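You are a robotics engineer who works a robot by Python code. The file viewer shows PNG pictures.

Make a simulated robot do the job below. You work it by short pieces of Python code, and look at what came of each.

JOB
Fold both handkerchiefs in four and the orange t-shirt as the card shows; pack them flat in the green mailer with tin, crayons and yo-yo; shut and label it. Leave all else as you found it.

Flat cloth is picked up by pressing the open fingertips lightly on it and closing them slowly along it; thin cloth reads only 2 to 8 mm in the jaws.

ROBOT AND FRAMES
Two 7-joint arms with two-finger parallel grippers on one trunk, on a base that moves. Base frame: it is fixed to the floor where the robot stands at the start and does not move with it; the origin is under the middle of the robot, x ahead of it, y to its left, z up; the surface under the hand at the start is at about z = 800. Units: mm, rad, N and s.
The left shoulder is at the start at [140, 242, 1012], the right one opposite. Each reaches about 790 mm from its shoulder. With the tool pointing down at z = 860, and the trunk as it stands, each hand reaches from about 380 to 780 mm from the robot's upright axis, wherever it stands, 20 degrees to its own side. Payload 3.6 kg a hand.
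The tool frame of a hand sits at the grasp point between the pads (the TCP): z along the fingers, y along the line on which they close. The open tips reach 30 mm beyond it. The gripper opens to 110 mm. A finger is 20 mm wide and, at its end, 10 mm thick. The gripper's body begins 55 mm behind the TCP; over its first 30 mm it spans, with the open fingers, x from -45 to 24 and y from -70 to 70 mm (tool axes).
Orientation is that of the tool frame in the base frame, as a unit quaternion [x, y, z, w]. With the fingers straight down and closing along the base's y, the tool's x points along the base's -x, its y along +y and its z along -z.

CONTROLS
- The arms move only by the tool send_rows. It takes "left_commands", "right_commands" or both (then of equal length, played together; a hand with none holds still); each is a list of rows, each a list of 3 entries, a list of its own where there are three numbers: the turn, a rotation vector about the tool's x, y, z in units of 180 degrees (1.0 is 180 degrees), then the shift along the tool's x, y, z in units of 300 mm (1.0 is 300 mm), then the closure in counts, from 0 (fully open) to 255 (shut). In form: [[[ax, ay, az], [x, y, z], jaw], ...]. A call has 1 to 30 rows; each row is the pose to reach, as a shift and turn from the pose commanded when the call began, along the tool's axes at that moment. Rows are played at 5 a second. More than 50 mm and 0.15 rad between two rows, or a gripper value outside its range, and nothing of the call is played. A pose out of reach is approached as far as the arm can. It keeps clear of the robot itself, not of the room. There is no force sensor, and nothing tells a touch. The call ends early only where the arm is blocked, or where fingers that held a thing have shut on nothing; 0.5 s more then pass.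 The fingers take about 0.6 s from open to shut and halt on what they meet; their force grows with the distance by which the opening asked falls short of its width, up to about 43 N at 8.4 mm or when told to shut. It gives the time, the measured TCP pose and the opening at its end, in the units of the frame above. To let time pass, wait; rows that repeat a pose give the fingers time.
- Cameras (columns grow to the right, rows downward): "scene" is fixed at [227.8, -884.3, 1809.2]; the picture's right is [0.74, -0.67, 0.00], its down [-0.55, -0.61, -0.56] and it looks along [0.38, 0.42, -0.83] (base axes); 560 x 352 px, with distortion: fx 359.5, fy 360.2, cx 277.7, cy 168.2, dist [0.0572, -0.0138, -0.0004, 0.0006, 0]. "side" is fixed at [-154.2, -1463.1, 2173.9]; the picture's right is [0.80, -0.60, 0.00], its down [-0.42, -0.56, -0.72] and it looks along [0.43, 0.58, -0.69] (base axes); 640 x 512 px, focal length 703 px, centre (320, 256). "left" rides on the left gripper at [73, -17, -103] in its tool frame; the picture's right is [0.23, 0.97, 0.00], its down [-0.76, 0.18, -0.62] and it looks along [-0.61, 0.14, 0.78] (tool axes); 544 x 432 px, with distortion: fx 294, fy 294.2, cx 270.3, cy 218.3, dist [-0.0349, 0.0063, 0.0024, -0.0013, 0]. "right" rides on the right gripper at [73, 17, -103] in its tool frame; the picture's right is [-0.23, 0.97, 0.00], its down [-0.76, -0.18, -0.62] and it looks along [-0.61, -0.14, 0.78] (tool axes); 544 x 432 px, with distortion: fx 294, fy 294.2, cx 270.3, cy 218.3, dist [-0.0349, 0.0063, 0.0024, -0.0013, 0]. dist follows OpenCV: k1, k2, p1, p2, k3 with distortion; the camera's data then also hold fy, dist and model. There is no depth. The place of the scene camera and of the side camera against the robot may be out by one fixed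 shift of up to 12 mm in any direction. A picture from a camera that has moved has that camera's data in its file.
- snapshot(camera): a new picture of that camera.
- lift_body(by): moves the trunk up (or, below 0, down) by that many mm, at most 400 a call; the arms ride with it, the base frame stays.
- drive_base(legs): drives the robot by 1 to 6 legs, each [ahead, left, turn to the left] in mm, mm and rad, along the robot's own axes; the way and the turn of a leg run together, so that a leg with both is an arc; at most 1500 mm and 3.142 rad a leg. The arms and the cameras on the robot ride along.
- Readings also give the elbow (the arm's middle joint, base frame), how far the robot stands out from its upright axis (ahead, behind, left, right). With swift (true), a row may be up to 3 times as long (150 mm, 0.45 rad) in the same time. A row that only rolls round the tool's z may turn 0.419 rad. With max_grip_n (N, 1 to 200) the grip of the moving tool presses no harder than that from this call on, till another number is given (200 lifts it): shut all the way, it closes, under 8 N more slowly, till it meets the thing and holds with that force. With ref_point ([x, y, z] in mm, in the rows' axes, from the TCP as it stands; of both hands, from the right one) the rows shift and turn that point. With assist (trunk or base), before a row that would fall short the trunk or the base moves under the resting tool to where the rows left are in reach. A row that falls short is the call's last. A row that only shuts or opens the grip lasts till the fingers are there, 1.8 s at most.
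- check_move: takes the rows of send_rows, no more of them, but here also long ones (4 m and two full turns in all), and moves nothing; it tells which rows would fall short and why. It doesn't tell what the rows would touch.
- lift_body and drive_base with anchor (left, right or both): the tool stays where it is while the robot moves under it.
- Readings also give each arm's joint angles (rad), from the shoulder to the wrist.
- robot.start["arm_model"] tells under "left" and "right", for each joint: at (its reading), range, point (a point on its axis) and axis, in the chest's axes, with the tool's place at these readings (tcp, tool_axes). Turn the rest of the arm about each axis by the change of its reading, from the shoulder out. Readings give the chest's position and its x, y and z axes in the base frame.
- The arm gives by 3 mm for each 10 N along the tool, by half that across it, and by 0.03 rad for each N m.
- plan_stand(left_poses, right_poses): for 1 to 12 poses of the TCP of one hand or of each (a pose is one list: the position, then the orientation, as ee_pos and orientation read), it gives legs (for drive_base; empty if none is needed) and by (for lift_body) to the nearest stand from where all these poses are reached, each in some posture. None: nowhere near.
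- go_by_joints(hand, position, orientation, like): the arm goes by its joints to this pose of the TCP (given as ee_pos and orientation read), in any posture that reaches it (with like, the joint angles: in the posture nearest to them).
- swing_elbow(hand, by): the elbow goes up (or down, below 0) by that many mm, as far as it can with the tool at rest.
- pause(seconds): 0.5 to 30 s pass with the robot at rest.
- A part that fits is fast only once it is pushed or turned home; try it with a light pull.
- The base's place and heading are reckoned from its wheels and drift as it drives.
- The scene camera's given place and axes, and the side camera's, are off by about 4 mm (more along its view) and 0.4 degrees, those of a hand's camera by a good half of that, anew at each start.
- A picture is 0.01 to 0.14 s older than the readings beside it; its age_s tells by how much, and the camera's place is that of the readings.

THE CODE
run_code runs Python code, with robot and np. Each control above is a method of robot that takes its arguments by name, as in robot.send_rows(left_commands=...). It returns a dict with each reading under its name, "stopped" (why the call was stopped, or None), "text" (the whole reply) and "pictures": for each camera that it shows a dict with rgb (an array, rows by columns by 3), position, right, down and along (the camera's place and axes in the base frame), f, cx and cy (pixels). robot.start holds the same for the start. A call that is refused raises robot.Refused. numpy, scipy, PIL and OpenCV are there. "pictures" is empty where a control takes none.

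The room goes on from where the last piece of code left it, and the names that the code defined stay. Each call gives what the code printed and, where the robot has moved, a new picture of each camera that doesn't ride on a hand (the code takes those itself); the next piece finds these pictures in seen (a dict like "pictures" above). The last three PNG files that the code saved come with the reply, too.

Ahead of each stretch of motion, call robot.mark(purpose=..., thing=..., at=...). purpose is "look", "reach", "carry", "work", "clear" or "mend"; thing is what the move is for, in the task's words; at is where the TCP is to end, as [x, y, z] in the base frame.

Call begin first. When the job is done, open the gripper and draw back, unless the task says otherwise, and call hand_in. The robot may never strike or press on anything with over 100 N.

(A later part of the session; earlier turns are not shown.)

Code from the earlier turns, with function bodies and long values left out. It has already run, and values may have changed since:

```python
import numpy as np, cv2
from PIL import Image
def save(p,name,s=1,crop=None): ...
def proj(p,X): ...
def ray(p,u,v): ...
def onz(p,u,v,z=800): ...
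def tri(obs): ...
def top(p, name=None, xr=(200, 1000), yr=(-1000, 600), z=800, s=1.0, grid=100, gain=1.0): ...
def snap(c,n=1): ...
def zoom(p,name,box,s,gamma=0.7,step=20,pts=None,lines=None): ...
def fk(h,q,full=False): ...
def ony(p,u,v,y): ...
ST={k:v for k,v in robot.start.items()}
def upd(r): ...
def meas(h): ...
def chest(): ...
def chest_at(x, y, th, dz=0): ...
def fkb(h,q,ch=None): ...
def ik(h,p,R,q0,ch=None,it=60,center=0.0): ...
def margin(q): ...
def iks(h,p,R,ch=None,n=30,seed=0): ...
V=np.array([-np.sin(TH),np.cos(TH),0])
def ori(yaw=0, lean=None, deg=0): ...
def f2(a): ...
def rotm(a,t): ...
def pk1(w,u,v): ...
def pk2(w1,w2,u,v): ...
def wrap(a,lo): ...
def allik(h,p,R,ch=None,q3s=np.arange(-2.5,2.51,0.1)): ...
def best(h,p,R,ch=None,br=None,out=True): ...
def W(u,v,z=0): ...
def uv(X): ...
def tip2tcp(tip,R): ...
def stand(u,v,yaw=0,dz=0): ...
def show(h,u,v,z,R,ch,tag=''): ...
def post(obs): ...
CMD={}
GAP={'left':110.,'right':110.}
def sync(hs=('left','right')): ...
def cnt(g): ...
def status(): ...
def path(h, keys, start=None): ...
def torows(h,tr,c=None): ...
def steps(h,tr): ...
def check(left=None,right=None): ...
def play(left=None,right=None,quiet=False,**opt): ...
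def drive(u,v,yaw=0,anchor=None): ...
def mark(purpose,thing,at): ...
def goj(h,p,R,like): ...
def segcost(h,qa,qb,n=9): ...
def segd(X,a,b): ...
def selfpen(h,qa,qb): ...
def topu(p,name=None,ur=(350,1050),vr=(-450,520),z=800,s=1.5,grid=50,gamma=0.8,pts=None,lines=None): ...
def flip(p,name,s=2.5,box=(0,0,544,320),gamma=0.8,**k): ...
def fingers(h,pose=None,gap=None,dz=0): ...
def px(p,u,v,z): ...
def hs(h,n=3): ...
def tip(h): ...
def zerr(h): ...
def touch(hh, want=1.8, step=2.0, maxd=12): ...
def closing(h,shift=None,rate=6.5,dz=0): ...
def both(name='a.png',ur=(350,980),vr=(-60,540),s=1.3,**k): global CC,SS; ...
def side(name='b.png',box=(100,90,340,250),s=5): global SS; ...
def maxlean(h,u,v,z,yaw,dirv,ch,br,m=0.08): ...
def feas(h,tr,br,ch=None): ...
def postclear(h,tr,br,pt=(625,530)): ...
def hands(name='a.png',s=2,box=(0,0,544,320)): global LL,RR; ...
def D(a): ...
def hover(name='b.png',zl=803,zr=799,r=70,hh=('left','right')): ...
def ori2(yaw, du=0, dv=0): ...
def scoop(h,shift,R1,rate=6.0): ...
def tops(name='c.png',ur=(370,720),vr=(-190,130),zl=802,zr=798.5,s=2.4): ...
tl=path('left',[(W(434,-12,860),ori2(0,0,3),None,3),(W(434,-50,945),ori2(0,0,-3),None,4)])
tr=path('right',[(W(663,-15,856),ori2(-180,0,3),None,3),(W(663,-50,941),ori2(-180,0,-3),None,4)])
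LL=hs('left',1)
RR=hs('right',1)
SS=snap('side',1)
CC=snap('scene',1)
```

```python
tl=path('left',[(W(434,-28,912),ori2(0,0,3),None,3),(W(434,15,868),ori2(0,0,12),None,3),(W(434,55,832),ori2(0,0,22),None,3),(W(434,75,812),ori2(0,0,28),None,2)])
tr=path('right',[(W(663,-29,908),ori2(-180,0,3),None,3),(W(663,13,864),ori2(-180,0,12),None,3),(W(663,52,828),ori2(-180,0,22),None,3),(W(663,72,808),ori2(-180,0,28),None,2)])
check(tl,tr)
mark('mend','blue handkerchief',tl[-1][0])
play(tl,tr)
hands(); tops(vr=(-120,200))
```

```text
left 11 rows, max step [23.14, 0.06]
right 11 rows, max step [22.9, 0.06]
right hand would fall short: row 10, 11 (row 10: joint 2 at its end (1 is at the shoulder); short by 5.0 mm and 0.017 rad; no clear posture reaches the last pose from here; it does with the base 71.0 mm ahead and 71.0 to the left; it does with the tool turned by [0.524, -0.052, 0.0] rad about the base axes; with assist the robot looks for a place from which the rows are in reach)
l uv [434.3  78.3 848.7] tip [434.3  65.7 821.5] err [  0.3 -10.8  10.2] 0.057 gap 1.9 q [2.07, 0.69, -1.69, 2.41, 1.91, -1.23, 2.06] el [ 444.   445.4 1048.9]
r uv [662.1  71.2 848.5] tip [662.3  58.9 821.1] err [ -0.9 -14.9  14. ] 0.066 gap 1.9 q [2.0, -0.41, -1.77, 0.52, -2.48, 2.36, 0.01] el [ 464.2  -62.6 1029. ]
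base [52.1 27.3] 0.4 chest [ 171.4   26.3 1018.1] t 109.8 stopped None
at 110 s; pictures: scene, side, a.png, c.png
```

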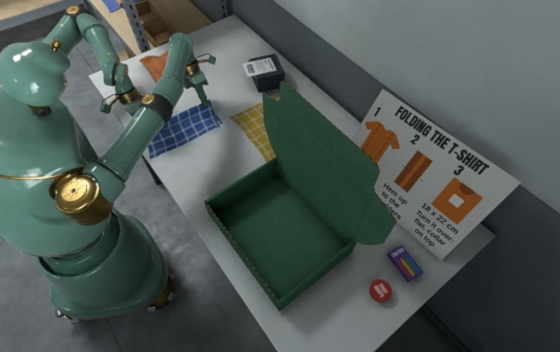

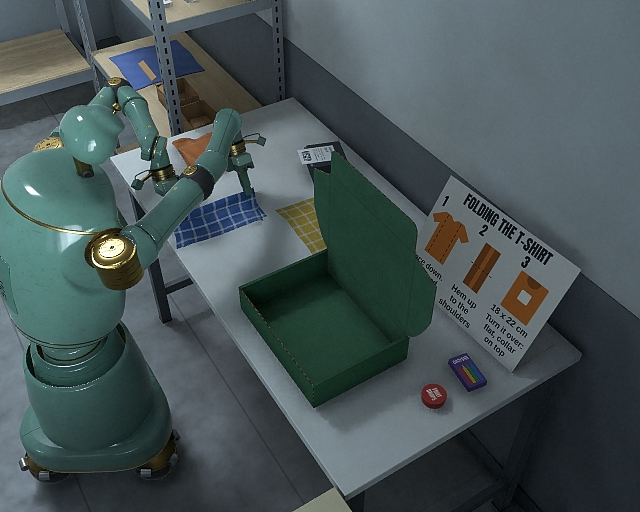

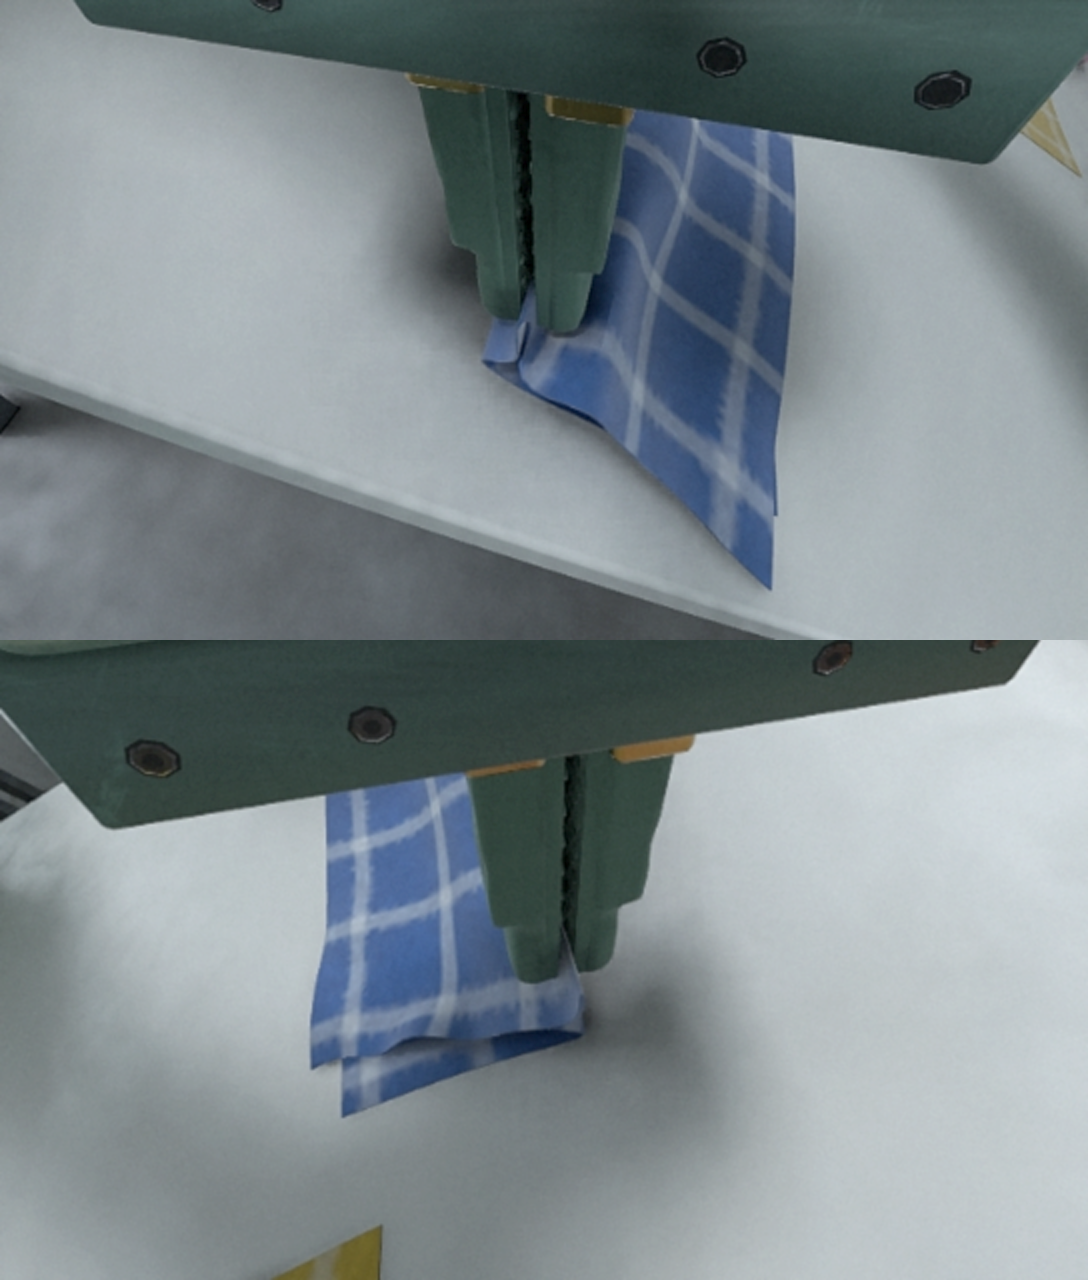

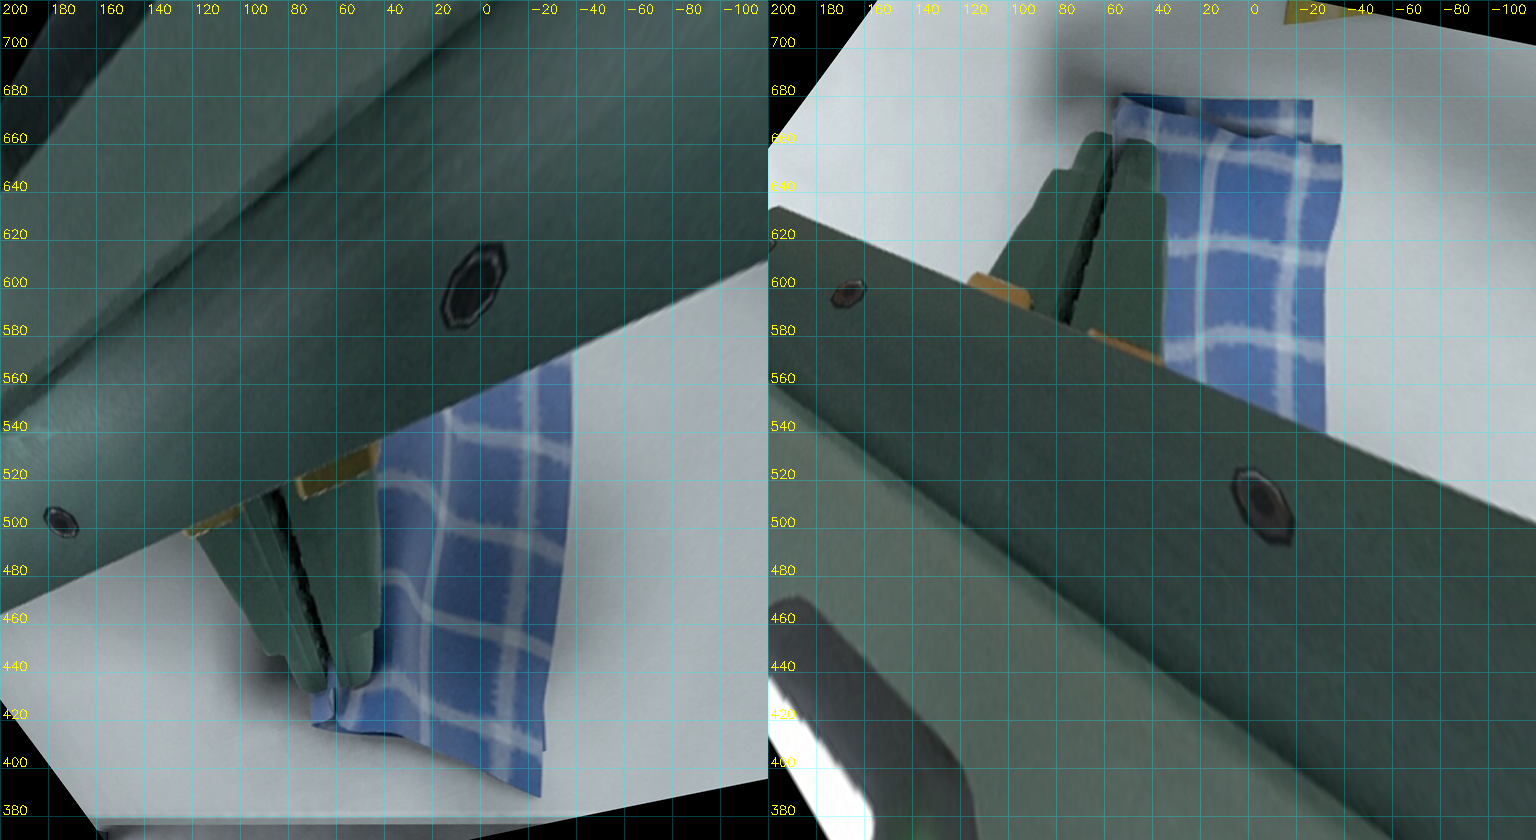

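```python
print(ST['text'][-500:])
def check(left=None,right=None,quiet=False):
    kw={}
    for h,tr in (('left',left),('right',right)):
        if tr:
            a,b=steps(h,tr); assert a<49.9 and b<0.1495,(h,a,b)
            k=int(np.ceil(len(tr)/30)); kw[h+'_commands']=torows(h,tr[::-1][::k][::-1])
    t=robot.check_move(**kw)['text']; ok=t.startswith('every row')
    if not ok: print(t)
    return ok
def go(left=None,right=None,**k):
    if not check(left,right): raise SystemExit('not played')
    return play(left,right,**k)
```

```text
as far as the arm can: row 10 (row 10: joint 2 at its end (1 is at the shoulder); short by 5.0 mm and 0.017 rad)
left joints allow a turn about the tool's z of: [5.76, -1.047]
right joints allow a turn about the tool's z of: [2.967, -2.967]
trunk travel left (down, up): [-131.0, 632.0]
robot x, y, heading: [54.3, 22.7, -0.08]
stands out: [710.0, 290.0, 480.0, 310.0]
chest position: [173.0, 11.3, 1018.1]
chest axes: [[0.9382, -0.0769, -0.3373], [0.0818, 0.9967, 0.0003], [0.3362, -0.0279, 0.9414]]
at 110 s; pictures: none, as the robot has not moved
```

```python
sync()
tl=path('left',[(W(434,72,812),ori2(0,0,18),None,2),(W(434,80,812),ori2(0,0,14),18,2),(W(434,110,812),ori2(0,0,3),18,3),(W(450,112,850),ori2(0,0,0),18,2),(W(490,70,910),ori2(-15,0,0),40,3)])
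tr=path('right',[(W(663,68,809),ori2(-180,0,17),None,2),(W(663,76,809),ori2(-180,0,13),18,2),(W(663,106,809),ori2(-180,0,2),18,3),(W(663,100,847),ori2(-180,0,0),18,2),(W(670,20,905),ori2(-165,0,0),40,3)])
mark('clear','blue handkerchief',tl[-1][0])
go(tl,tr)
hands(); tops(vr=(-120,200))
```

```text
l uv [488.9  71.2 940.1] tip [488.8  71.  910.1] err [-1.1  1.2  0.1] 0.007 gap 40.0 q [2.4, 0.38, -1.68, 1.98, 2.56, -1.76, 1.83] el [ 454.4  359.1 1148. ]
r uv [670.8  21.  934.7] tip [670.8  21.2 904.7] err [ 0.8  1.  -0.3] 0.006 gap 40.0 q [2.08, 0.07, -1.44, 1.07, -2.27, 2.21, -0.01] el [ 498.9 -206.3 1066. ]
base [52.1 27.4] 0.4 chest [ 171.7   26.8 1017.1] t 113.6 stopped None
at 114 s; pictures: scene, side, a.png, c.png
```

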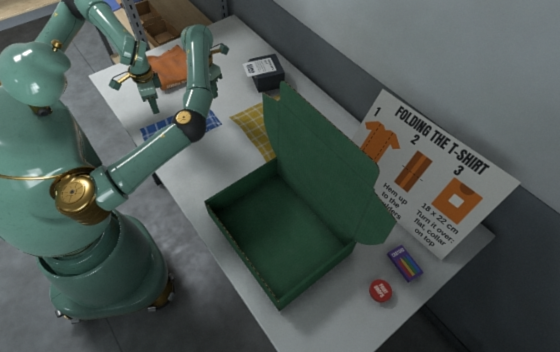

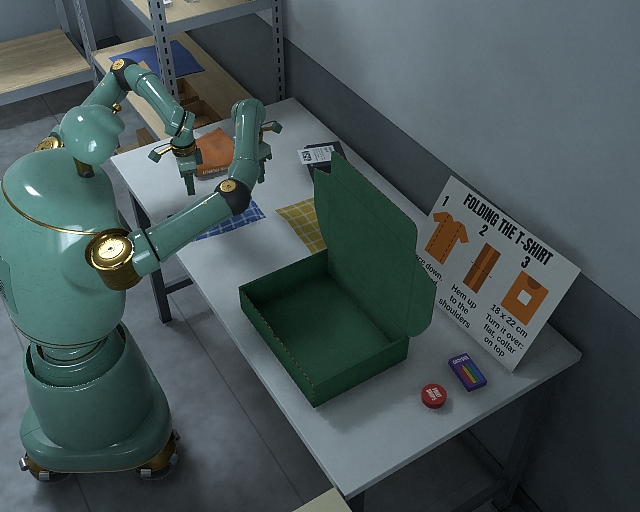

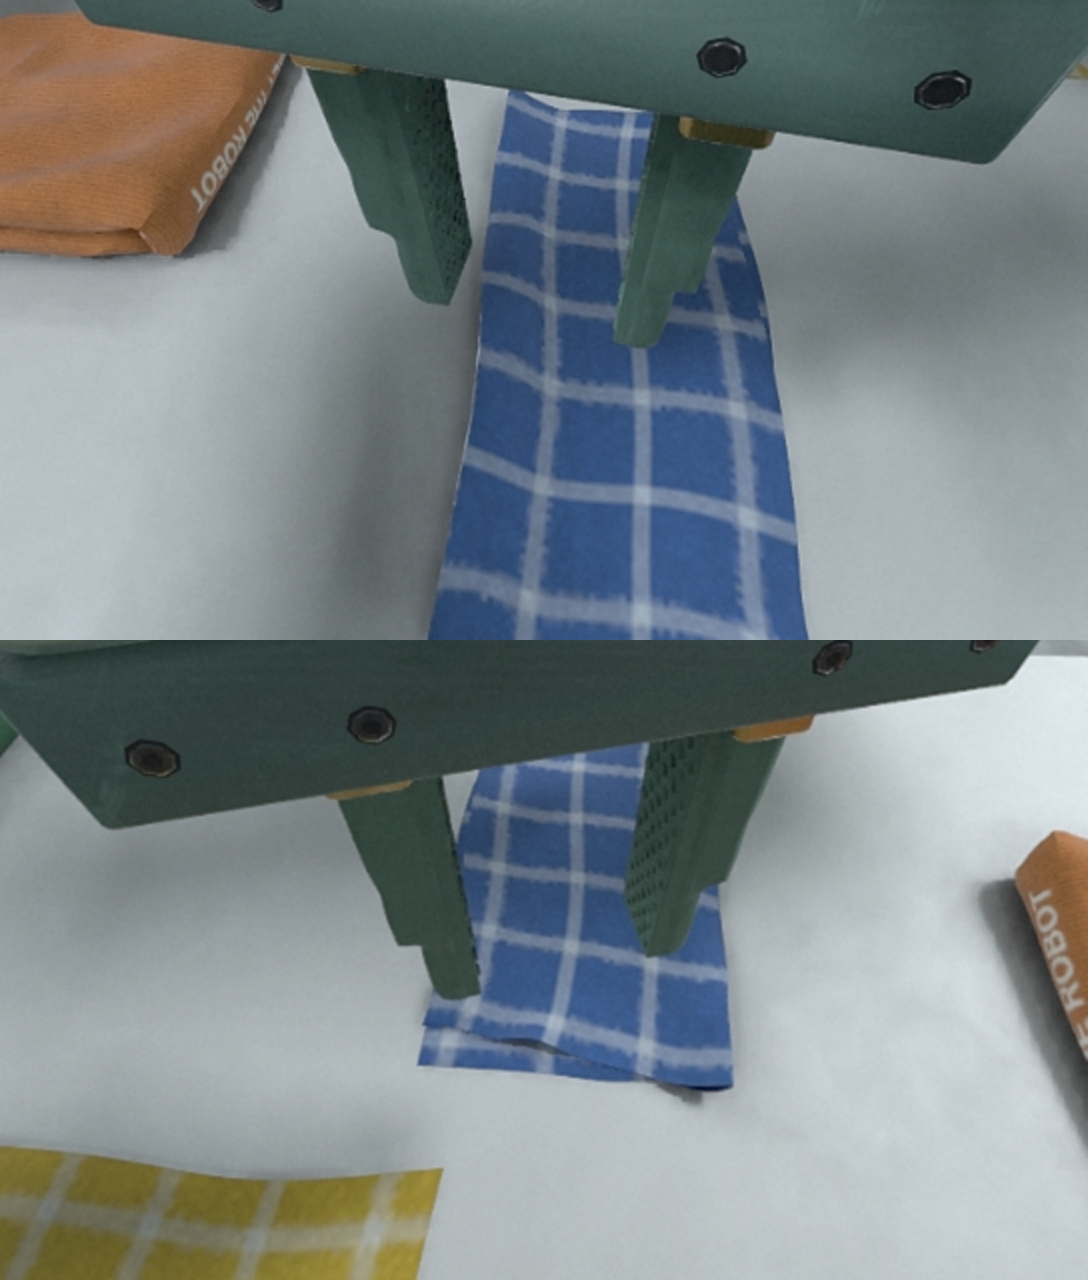

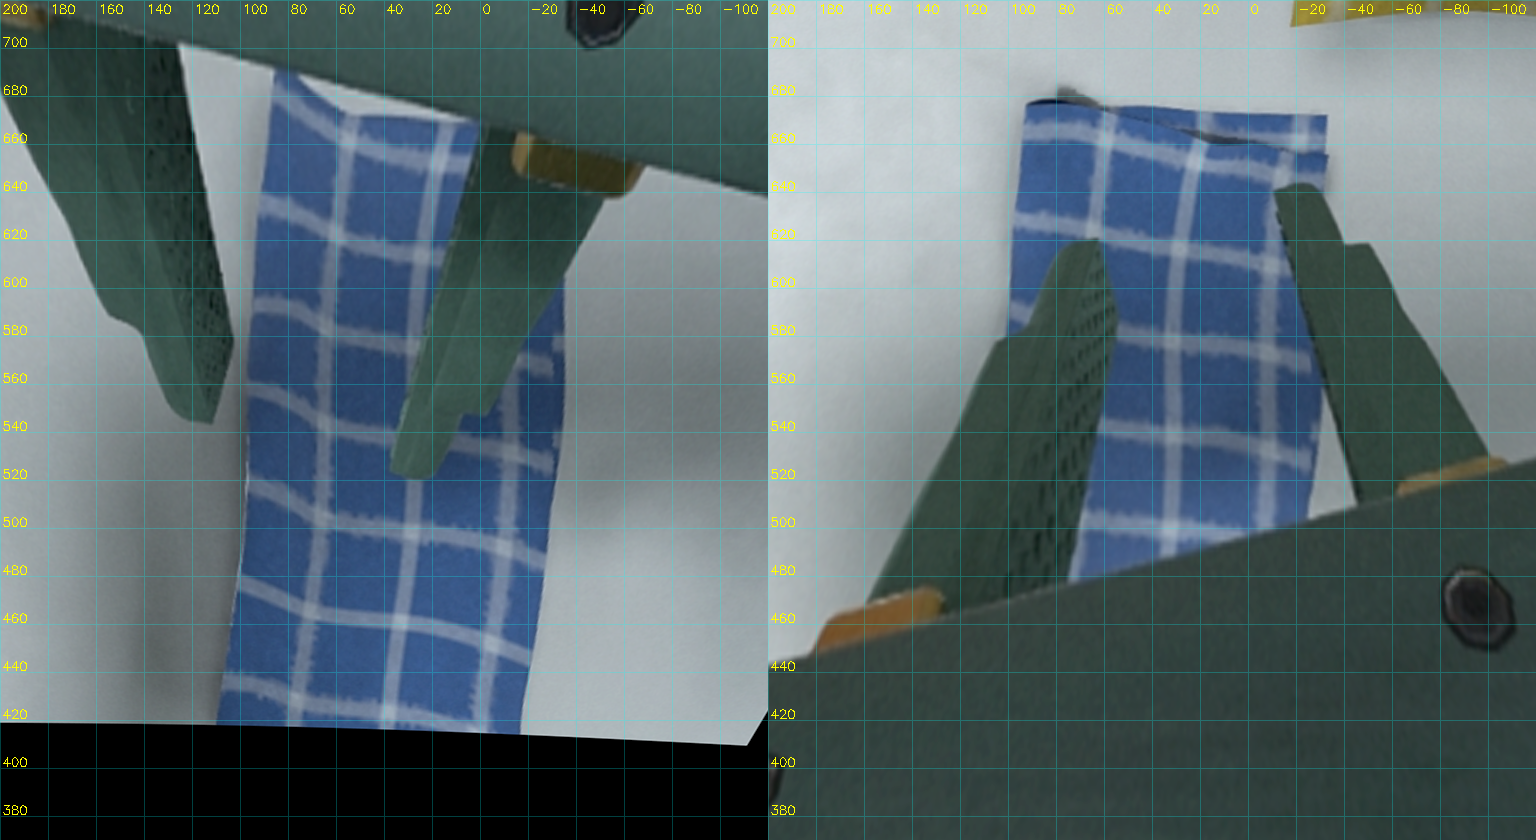

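```python
RLs=ori2(-94,0,11); RRs=ori2(-274,0,-11)
tl=path('left',[(W(530,110,885),ori2(-60,0,8),46,8),(W(540,76,845),RLs,46,6)])
tr=path('right',[(W(600,-60,890),ori2(-225,0,-7),46,8),(W(533,-8,841),RRs,46,6)])
mark('reach','blue handkerchief',W(540,82,830))
go(tl,tr)
hands(); tops(vr=(-120,200))
```

```text
l uv [539.1  82.3 874.5] tip [539.1  76.5 845.1] err [-0.9  0.6  0.1] 0.005 gap 45.9 q [1.86, 0.5, -1.35, 1.96, 2.24, -1.92, 0.43] el [ 474.2  396.  1003.1]
r uv [533.8 -13.3 870.3] tip [533.8  -7.5 840.9] err [ 0.8  0.4 -0.1] 0.004 gap 45.9 q [1.63, 0.4, -1.1, 1.96, -2.48, 2.26, 2.32] el [ 480.9 -311.5  942.1]
base [52.1 27.4] 0.4 chest [ 171.5   26.9 1017.4] t 117.5 stopped None
at 118 s; pictures: scene, side, a.png, c.png
```

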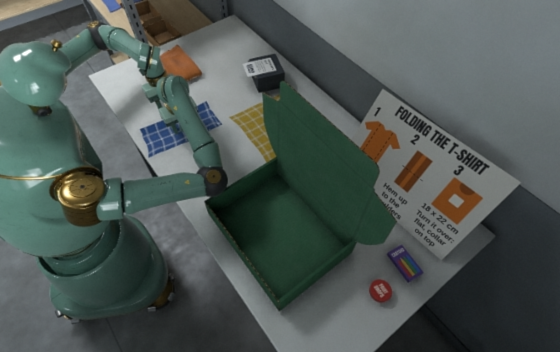

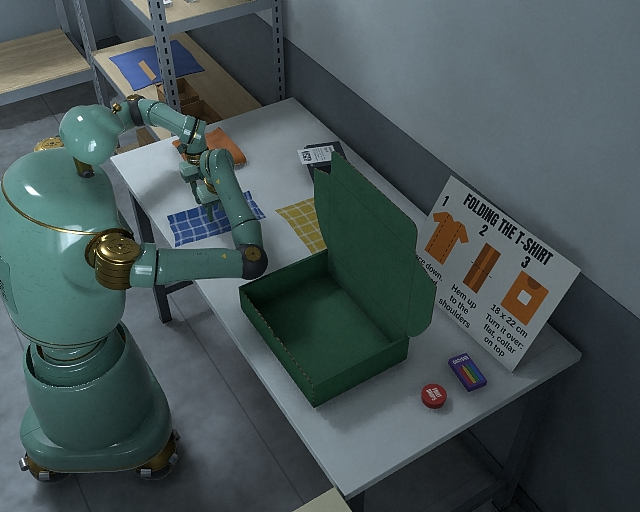

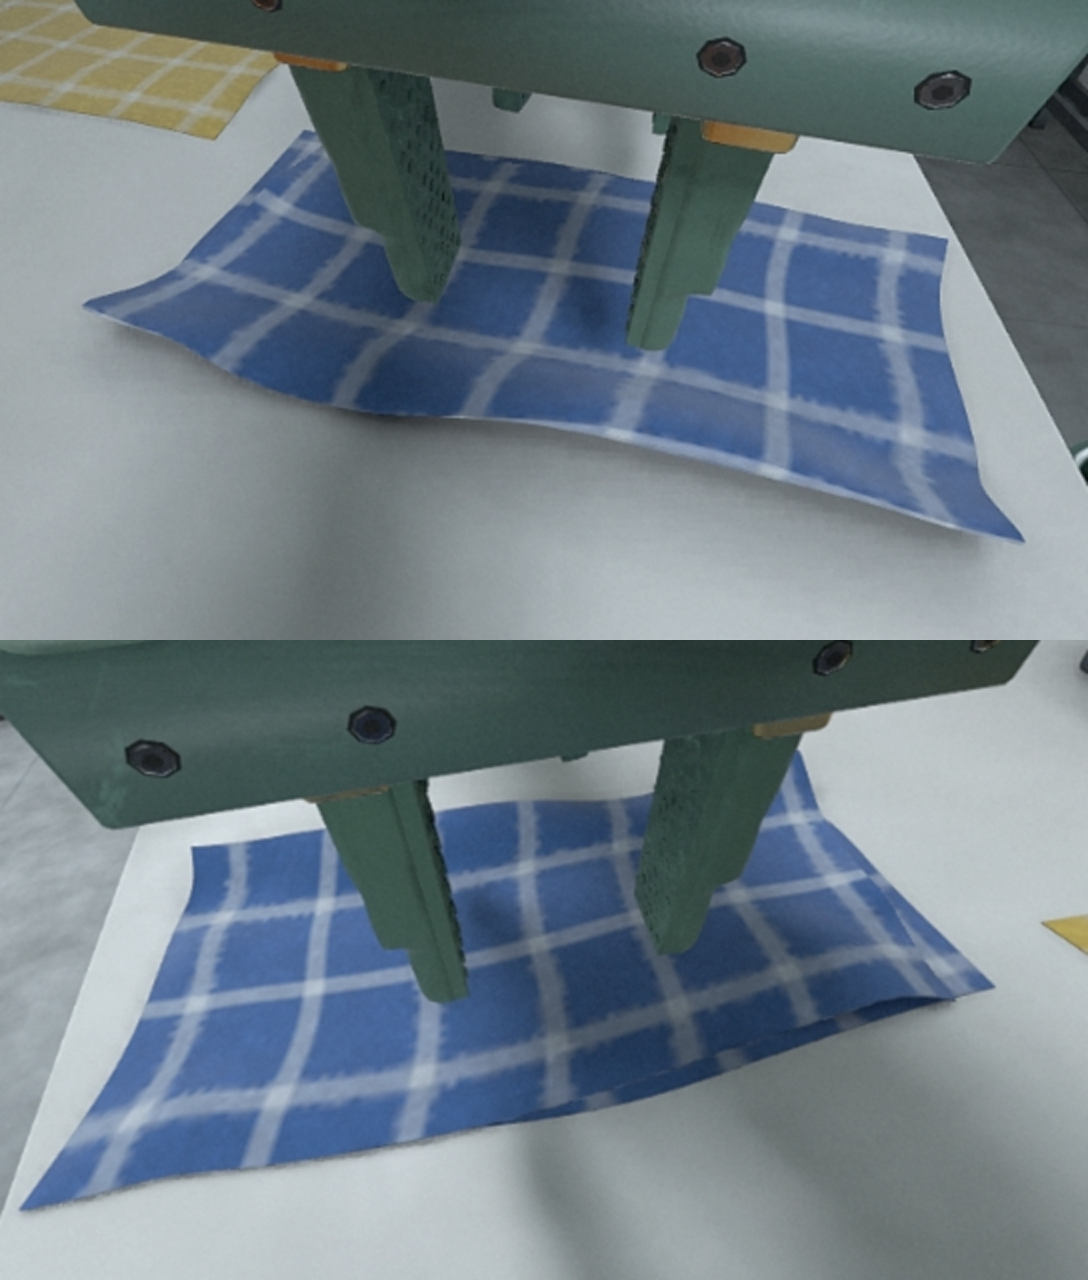

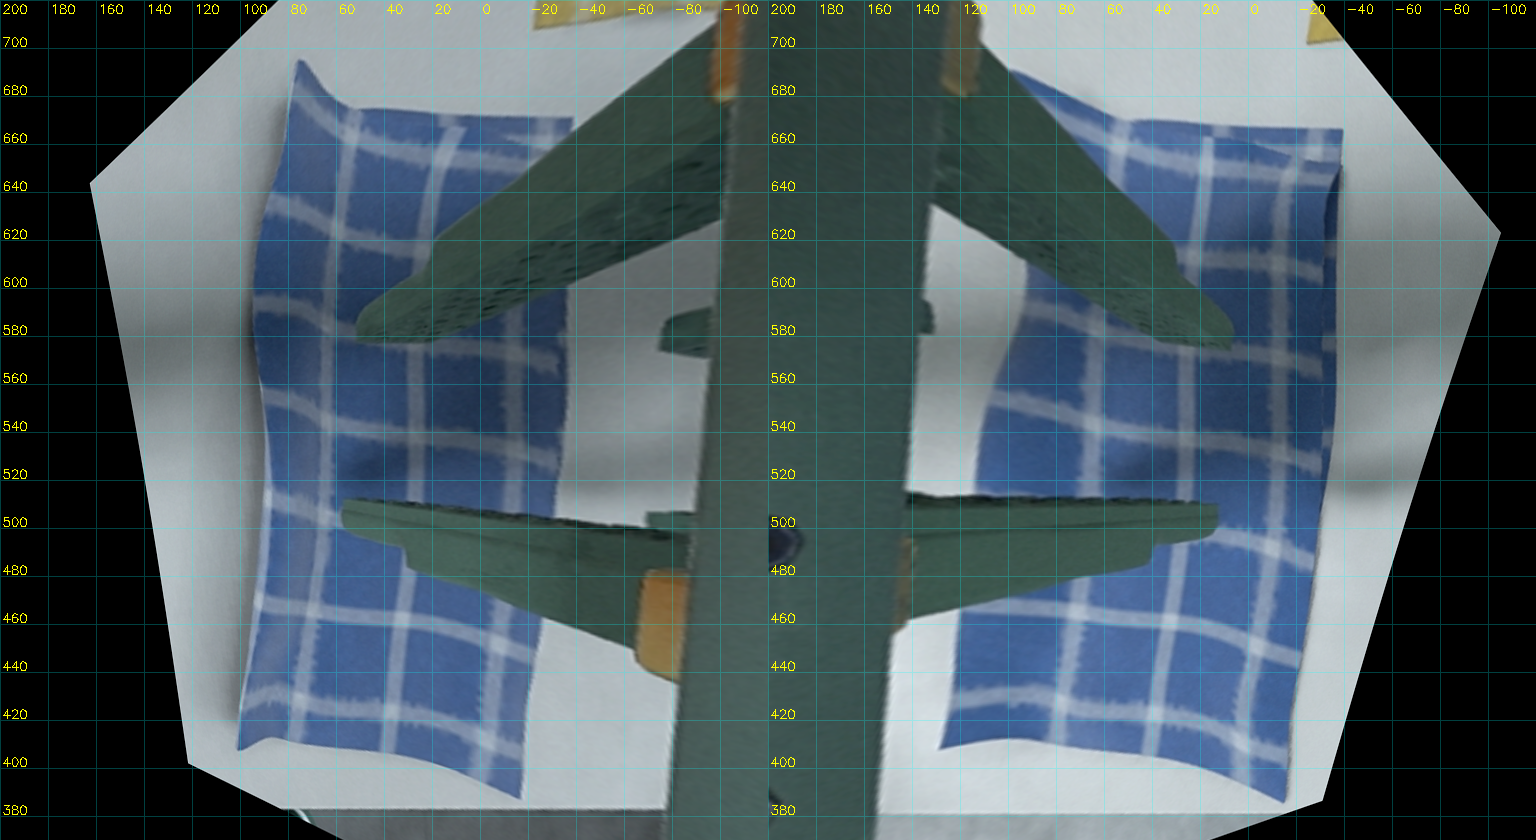

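```python
mark('reach','blue handkerchief',W(541,76,830))
r=upd(robot.swing_elbow(hand='right',by=110)); status()
go(path('left',[(W(541,71,801),None,None,4)]),path('right',[(W(531,-9,797.5),None,None,4)]))
touch(['left','right'],want=2.0)
mark('work','blue handkerchief',CMD['left'][0])
play(closing('left',None,rate=5.5),closing('right',None,rate=5.5))
hands()
```

```text
l uv [539.3  82.  874.3] tip [539.4  76.2 844.9] err [-0.7  0.3 -0.1] 0.005 gap 45.9 q [1.86, 0.5, -1.35, 1.96, 2.25, -1.92, 0.43] el [ 474.2  396.  1003.1]
r uv [533.6 -13.8 870. ] tip [533.6  -7.9 840.6] err [ 0.6 -0.1 -0.4] 0.007 gap 45.9 q [2.04, 0.49, -1.56, 1.96, -1.93, 1.67, 2.62] el [ 478.1 -335.6 1048.1]
base [52.1 27.4] 0.4 chest [ 171.7   26.6 1017.2] t 118.8 stopped None
l uv [540.4  77.1 833.7] tip [540.5  71.2 804.3] err [-0.6  0.4  3.3] 0.007 gap 45.9 q [1.74, 0.49, -1.35, 1.95, 2.12, -1.89, 0.41] el [472.9 391.8 970.1]
r uv [531.6 -14.6 830.1] tip [531.6  -8.7 800.7] err [0.6 0.1 3.2] 0.007 gap 45.9 q [1.96, 0.5, -1.61, 1.98, -2.0, 1.6, 2.65] el [ 479.2 -336.5 1024. ]
base [52.1 27.4] 0.4 chest [ 170.2   26.5 1019.1] t 120.1 stopped None
l uv [539.9  77.1 833.5] tip [540.   71.  804.1] err [-1.1  0.3  3.1] 0.011 gap 1.9 q [1.74, 0.49, -1.35, 1.96, 2.11, -1.89, 0.4] el [472.6 392.8 969.1]
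r uv [531.1 -14.2 830. ] tip [531.1  -8.2 800.6] err [0.1 0.6 3.1] 0.008 gap 1.6 q [1.96, 0.5, -1.61, 1.98, -2.0, 1.6, 2.65] el [ 479.2 -336.5 1024. ]
base [52.1 27.4] 0.4 chest [ 170.2   26.6 1018.8] t 123.3 stopped None
at 123 s; pictures: scene, side, a.png
```

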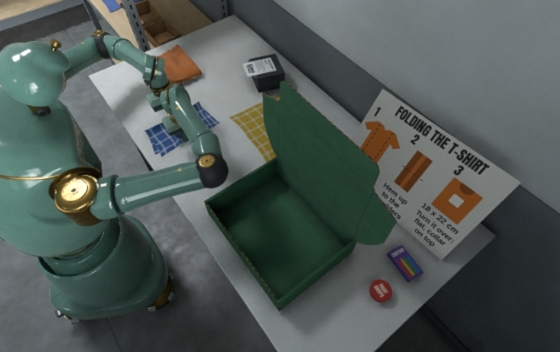

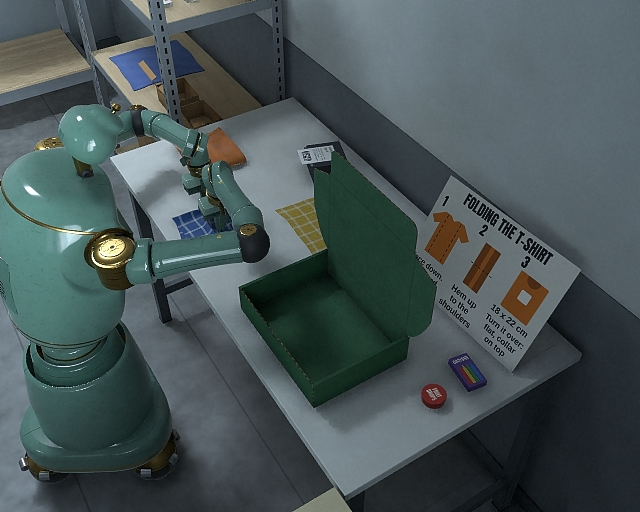

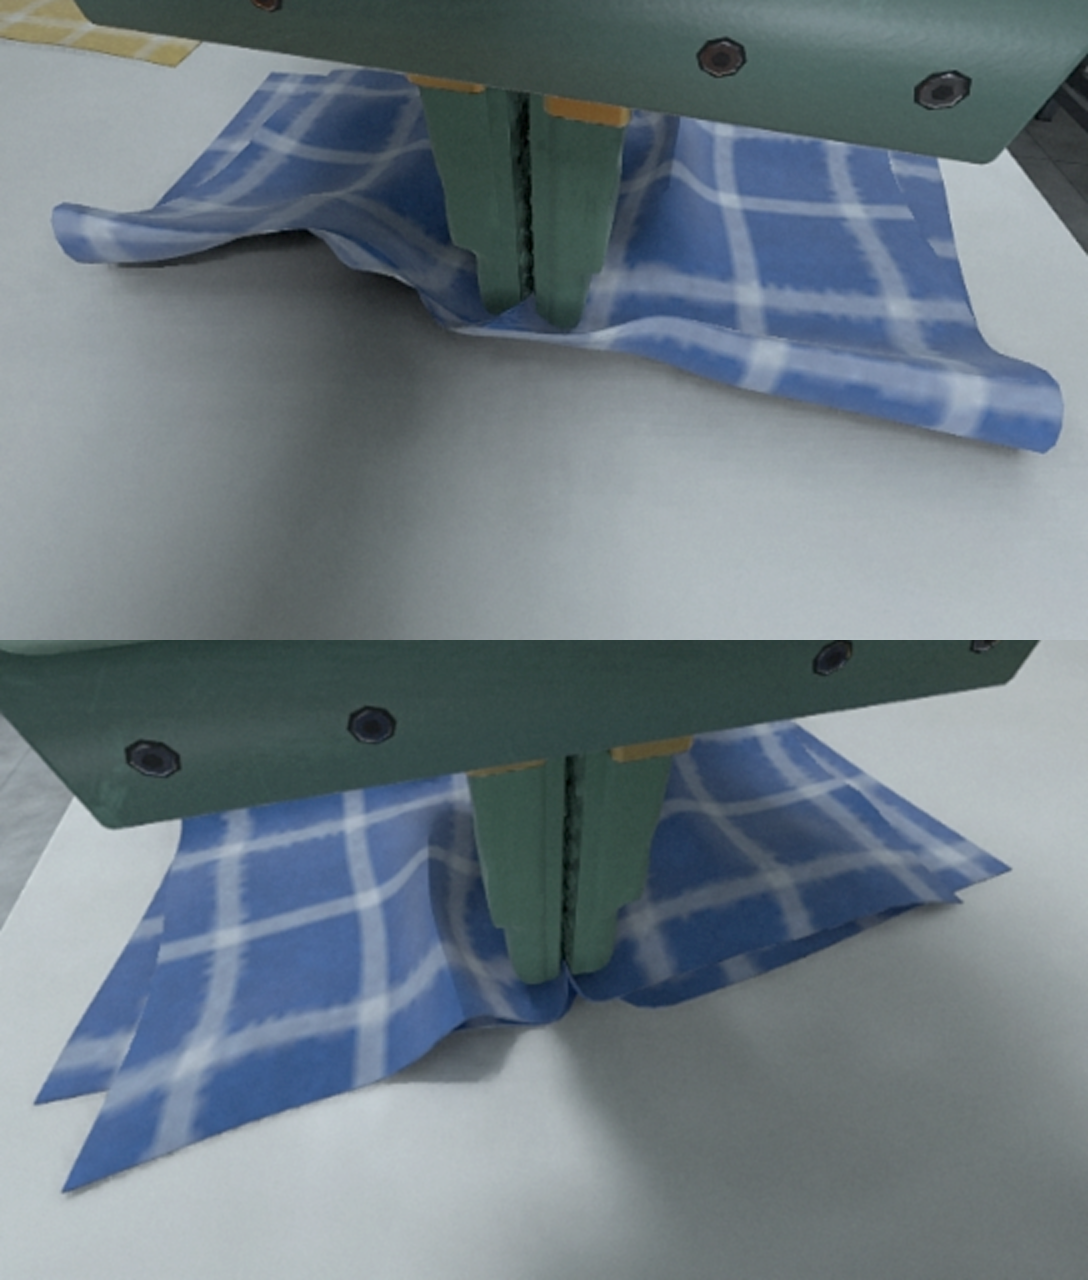

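```python
GAP['left']=13;GAP['right']=13
mark('mend','blue handkerchief',W(541,76,875))
tl=path('left',[(None,None,46,6),(W(541,73,815),None,46,2),(W(545,150,900),ori2(-94,0,8),46,4)])
tr=path('right',[(None,None,46,6),(W(531,-10,812),None,46,2),(W(535,30,860),ori2(-274,0,0),80,4)])
go(tl,tr)
hands(); tops(vr=(-120,200))
```

```text
l uv [544.1 155.4 929.9] tip [544.  150.9 900.2] err [-0.9  1.2  0.2] 0.012 gap 45.9 q [2.01, 0.69, -1.34, 1.97, 2.49, -2.05, 0.37] el [ 444.   445.4 1044.1]
r uv [536.1  29.7 890.5] tip [536.   30.  860.5] err [ 1.1 -0.3  0.5] 0.011 gap 79.7 q [2.16, 0.23, -1.62, 1.76, -1.92, 1.85, 2.58] el [ 492.4 -258.2 1086. ]
base [52.1 27.4] 0.4 chest [ 170.9   26.4 1018.5] t 126.4 stopped None
at 126 s; pictures: scene, side, a.png, c.png
```

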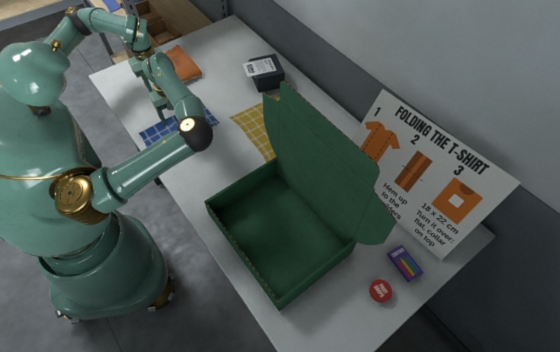

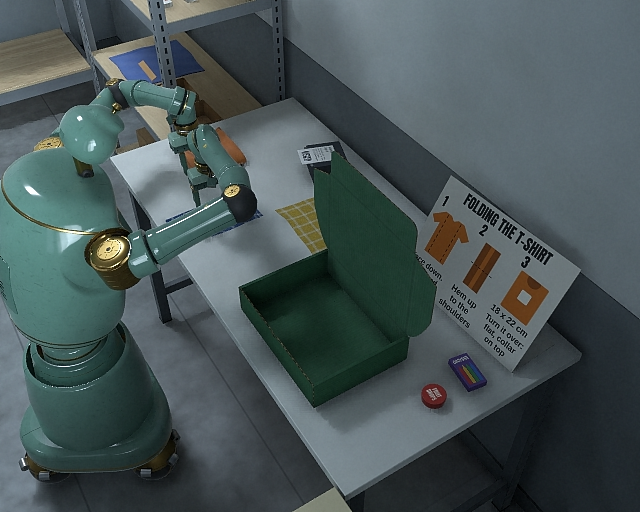

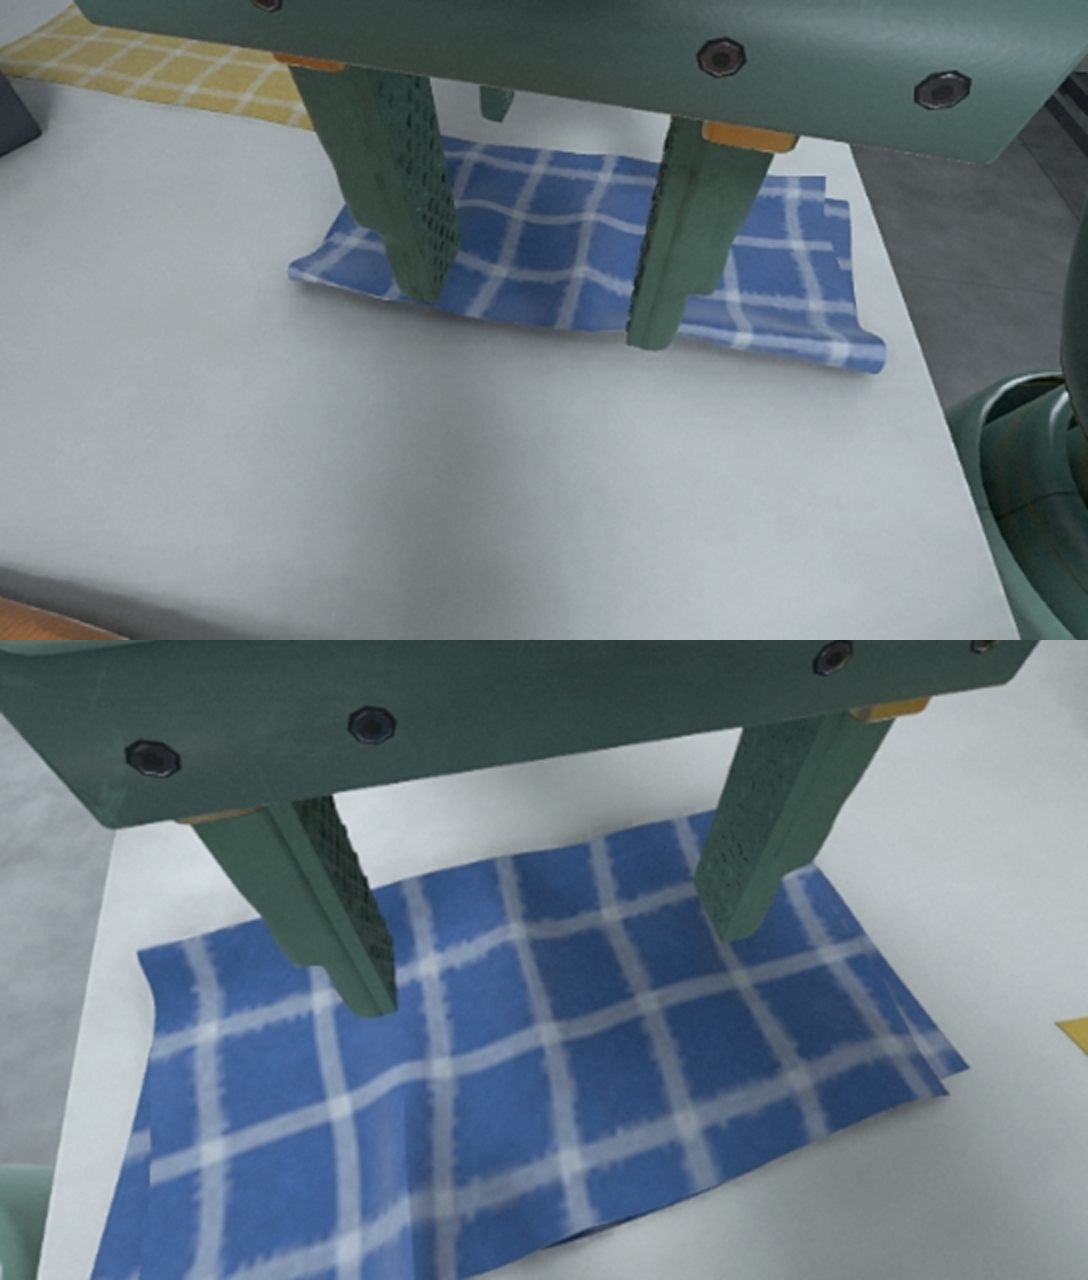

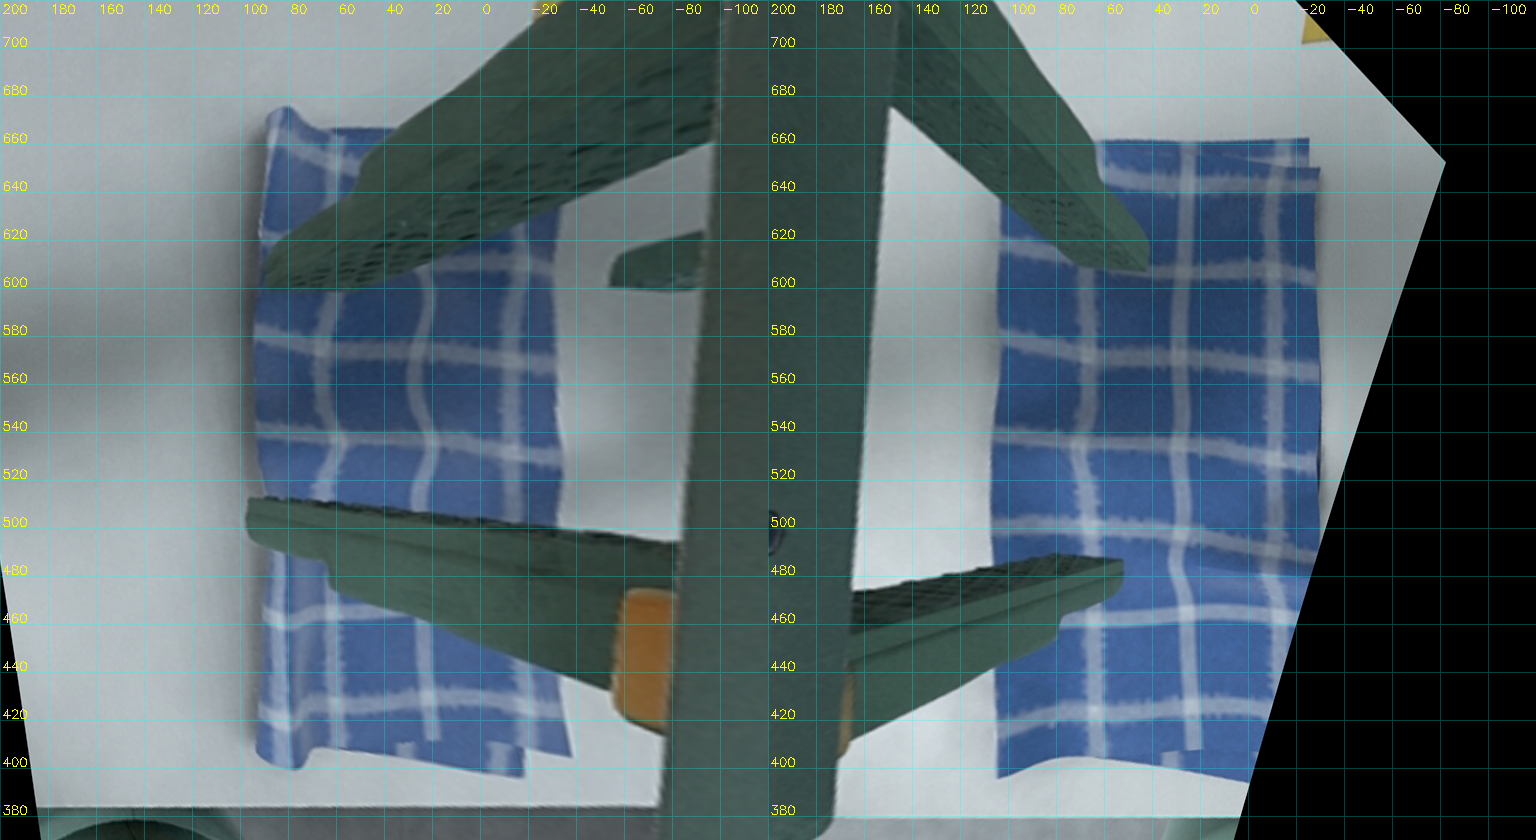

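```python
mark('mend','blue handkerchief',W(532,34,828))
go(None,path('right',[(W(531,34,796.8),ori2(-271.5,0,0),76,4)]),quiet=True)
print(zerr('right')); touch(['right'],want=2.0)
play(None,closing('right',None,rate=6))
hands()
```

```text
2.2
l uv [543.7 155.6 929.6] tip [543.6 151.1 899.9] err [-1.3  1.4 -0.1] 0.01 gap 45.9 q [2.01, 0.68, -1.34, 1.97, 2.49, -2.05, 0.37] el [ 444.9  445.4 1044.2]
r uv [531.6  35.1 831.1] tip [531.5  35.3 801.1] err [0.6 1.1 4.3] 0.009 gap 6.8 q [2.04, 0.22, -1.68, 1.78, -2.0, 1.75, 2.62] el [ 499.  -253.6 1049. ]
base [52.1 27.4] 0.4 chest [ 170.3   26.6 1018.5] t 136.6 stopped None
at 137 s; pictures: scene, side, a.png
```

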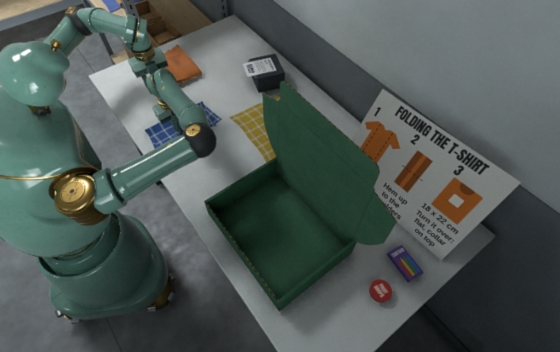

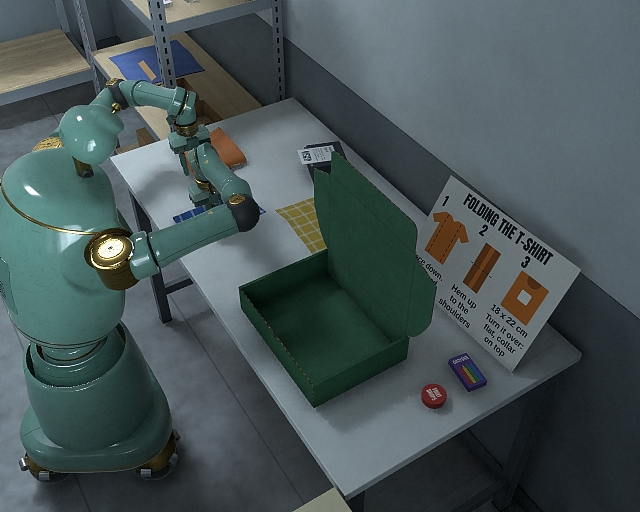

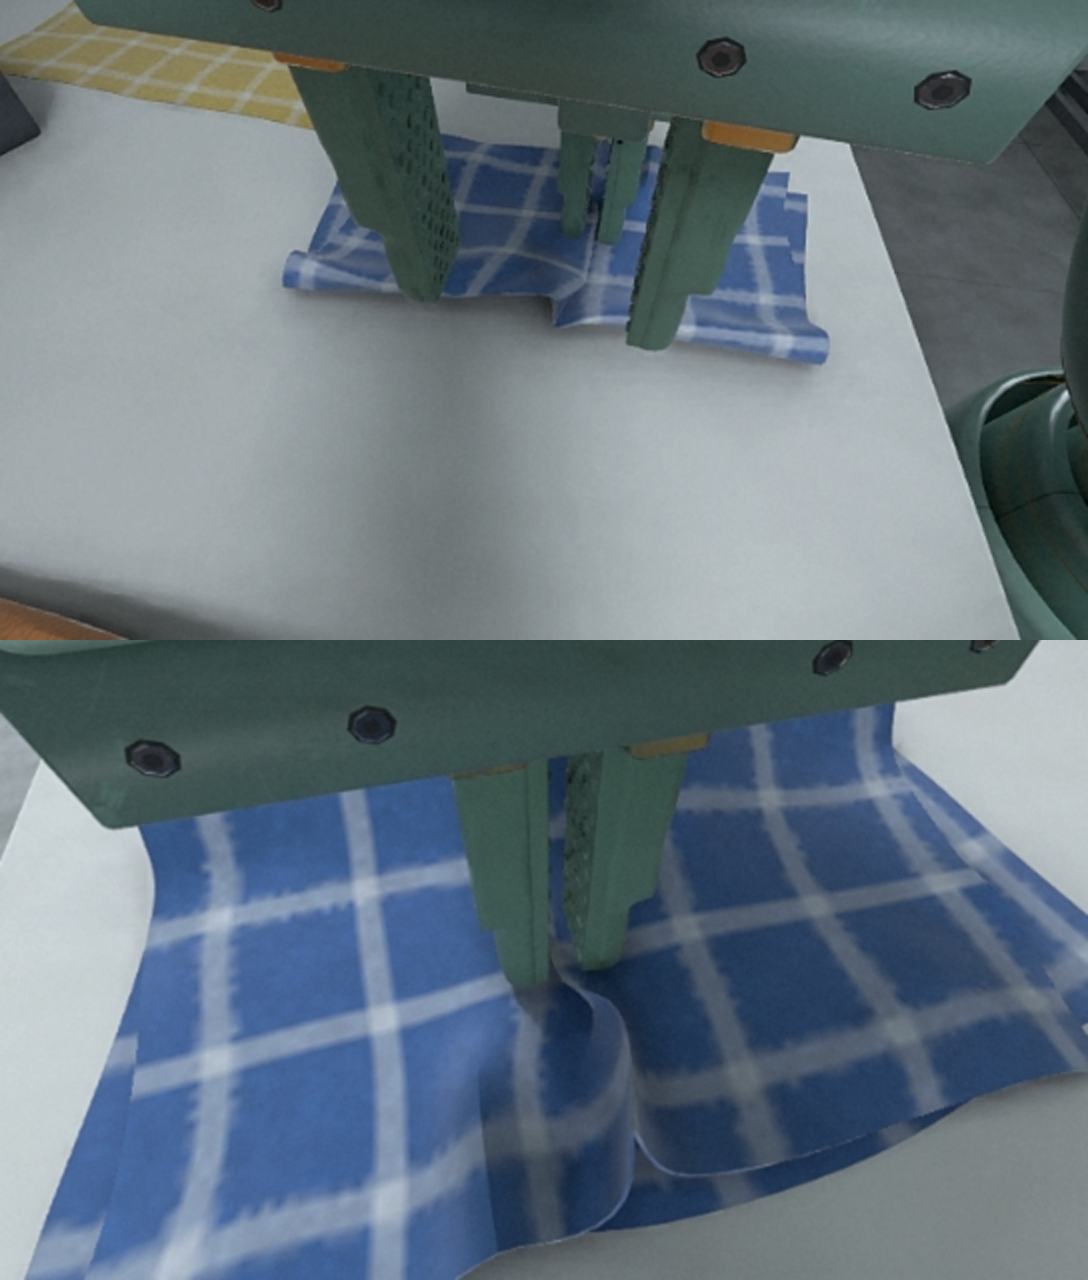

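```python
def rerr(h): return (CMD[h][1].inv()*meas(h)[1]).as_rotvec()*1000
print(rerr('right'),uv(meas('right')[1].as_matrix().T*1000))
tops(vr=(-120,200))
Image.fromarray(np.hstack([flip(LL,None,7,(200,130,310,260),gamma=0.6),flip(RR,None,5,(200,10,350,192),gamma=0.6)])).save('a.png')
```

```text
[-3.3 -8.3  2.6] [[  -28.8  -999.6    -8.3]
 [ -999.6    28.7     3.3]
 [   -3.1     8.4 -1000. ]]
at 137 s; pictures: c.png, a.png
```

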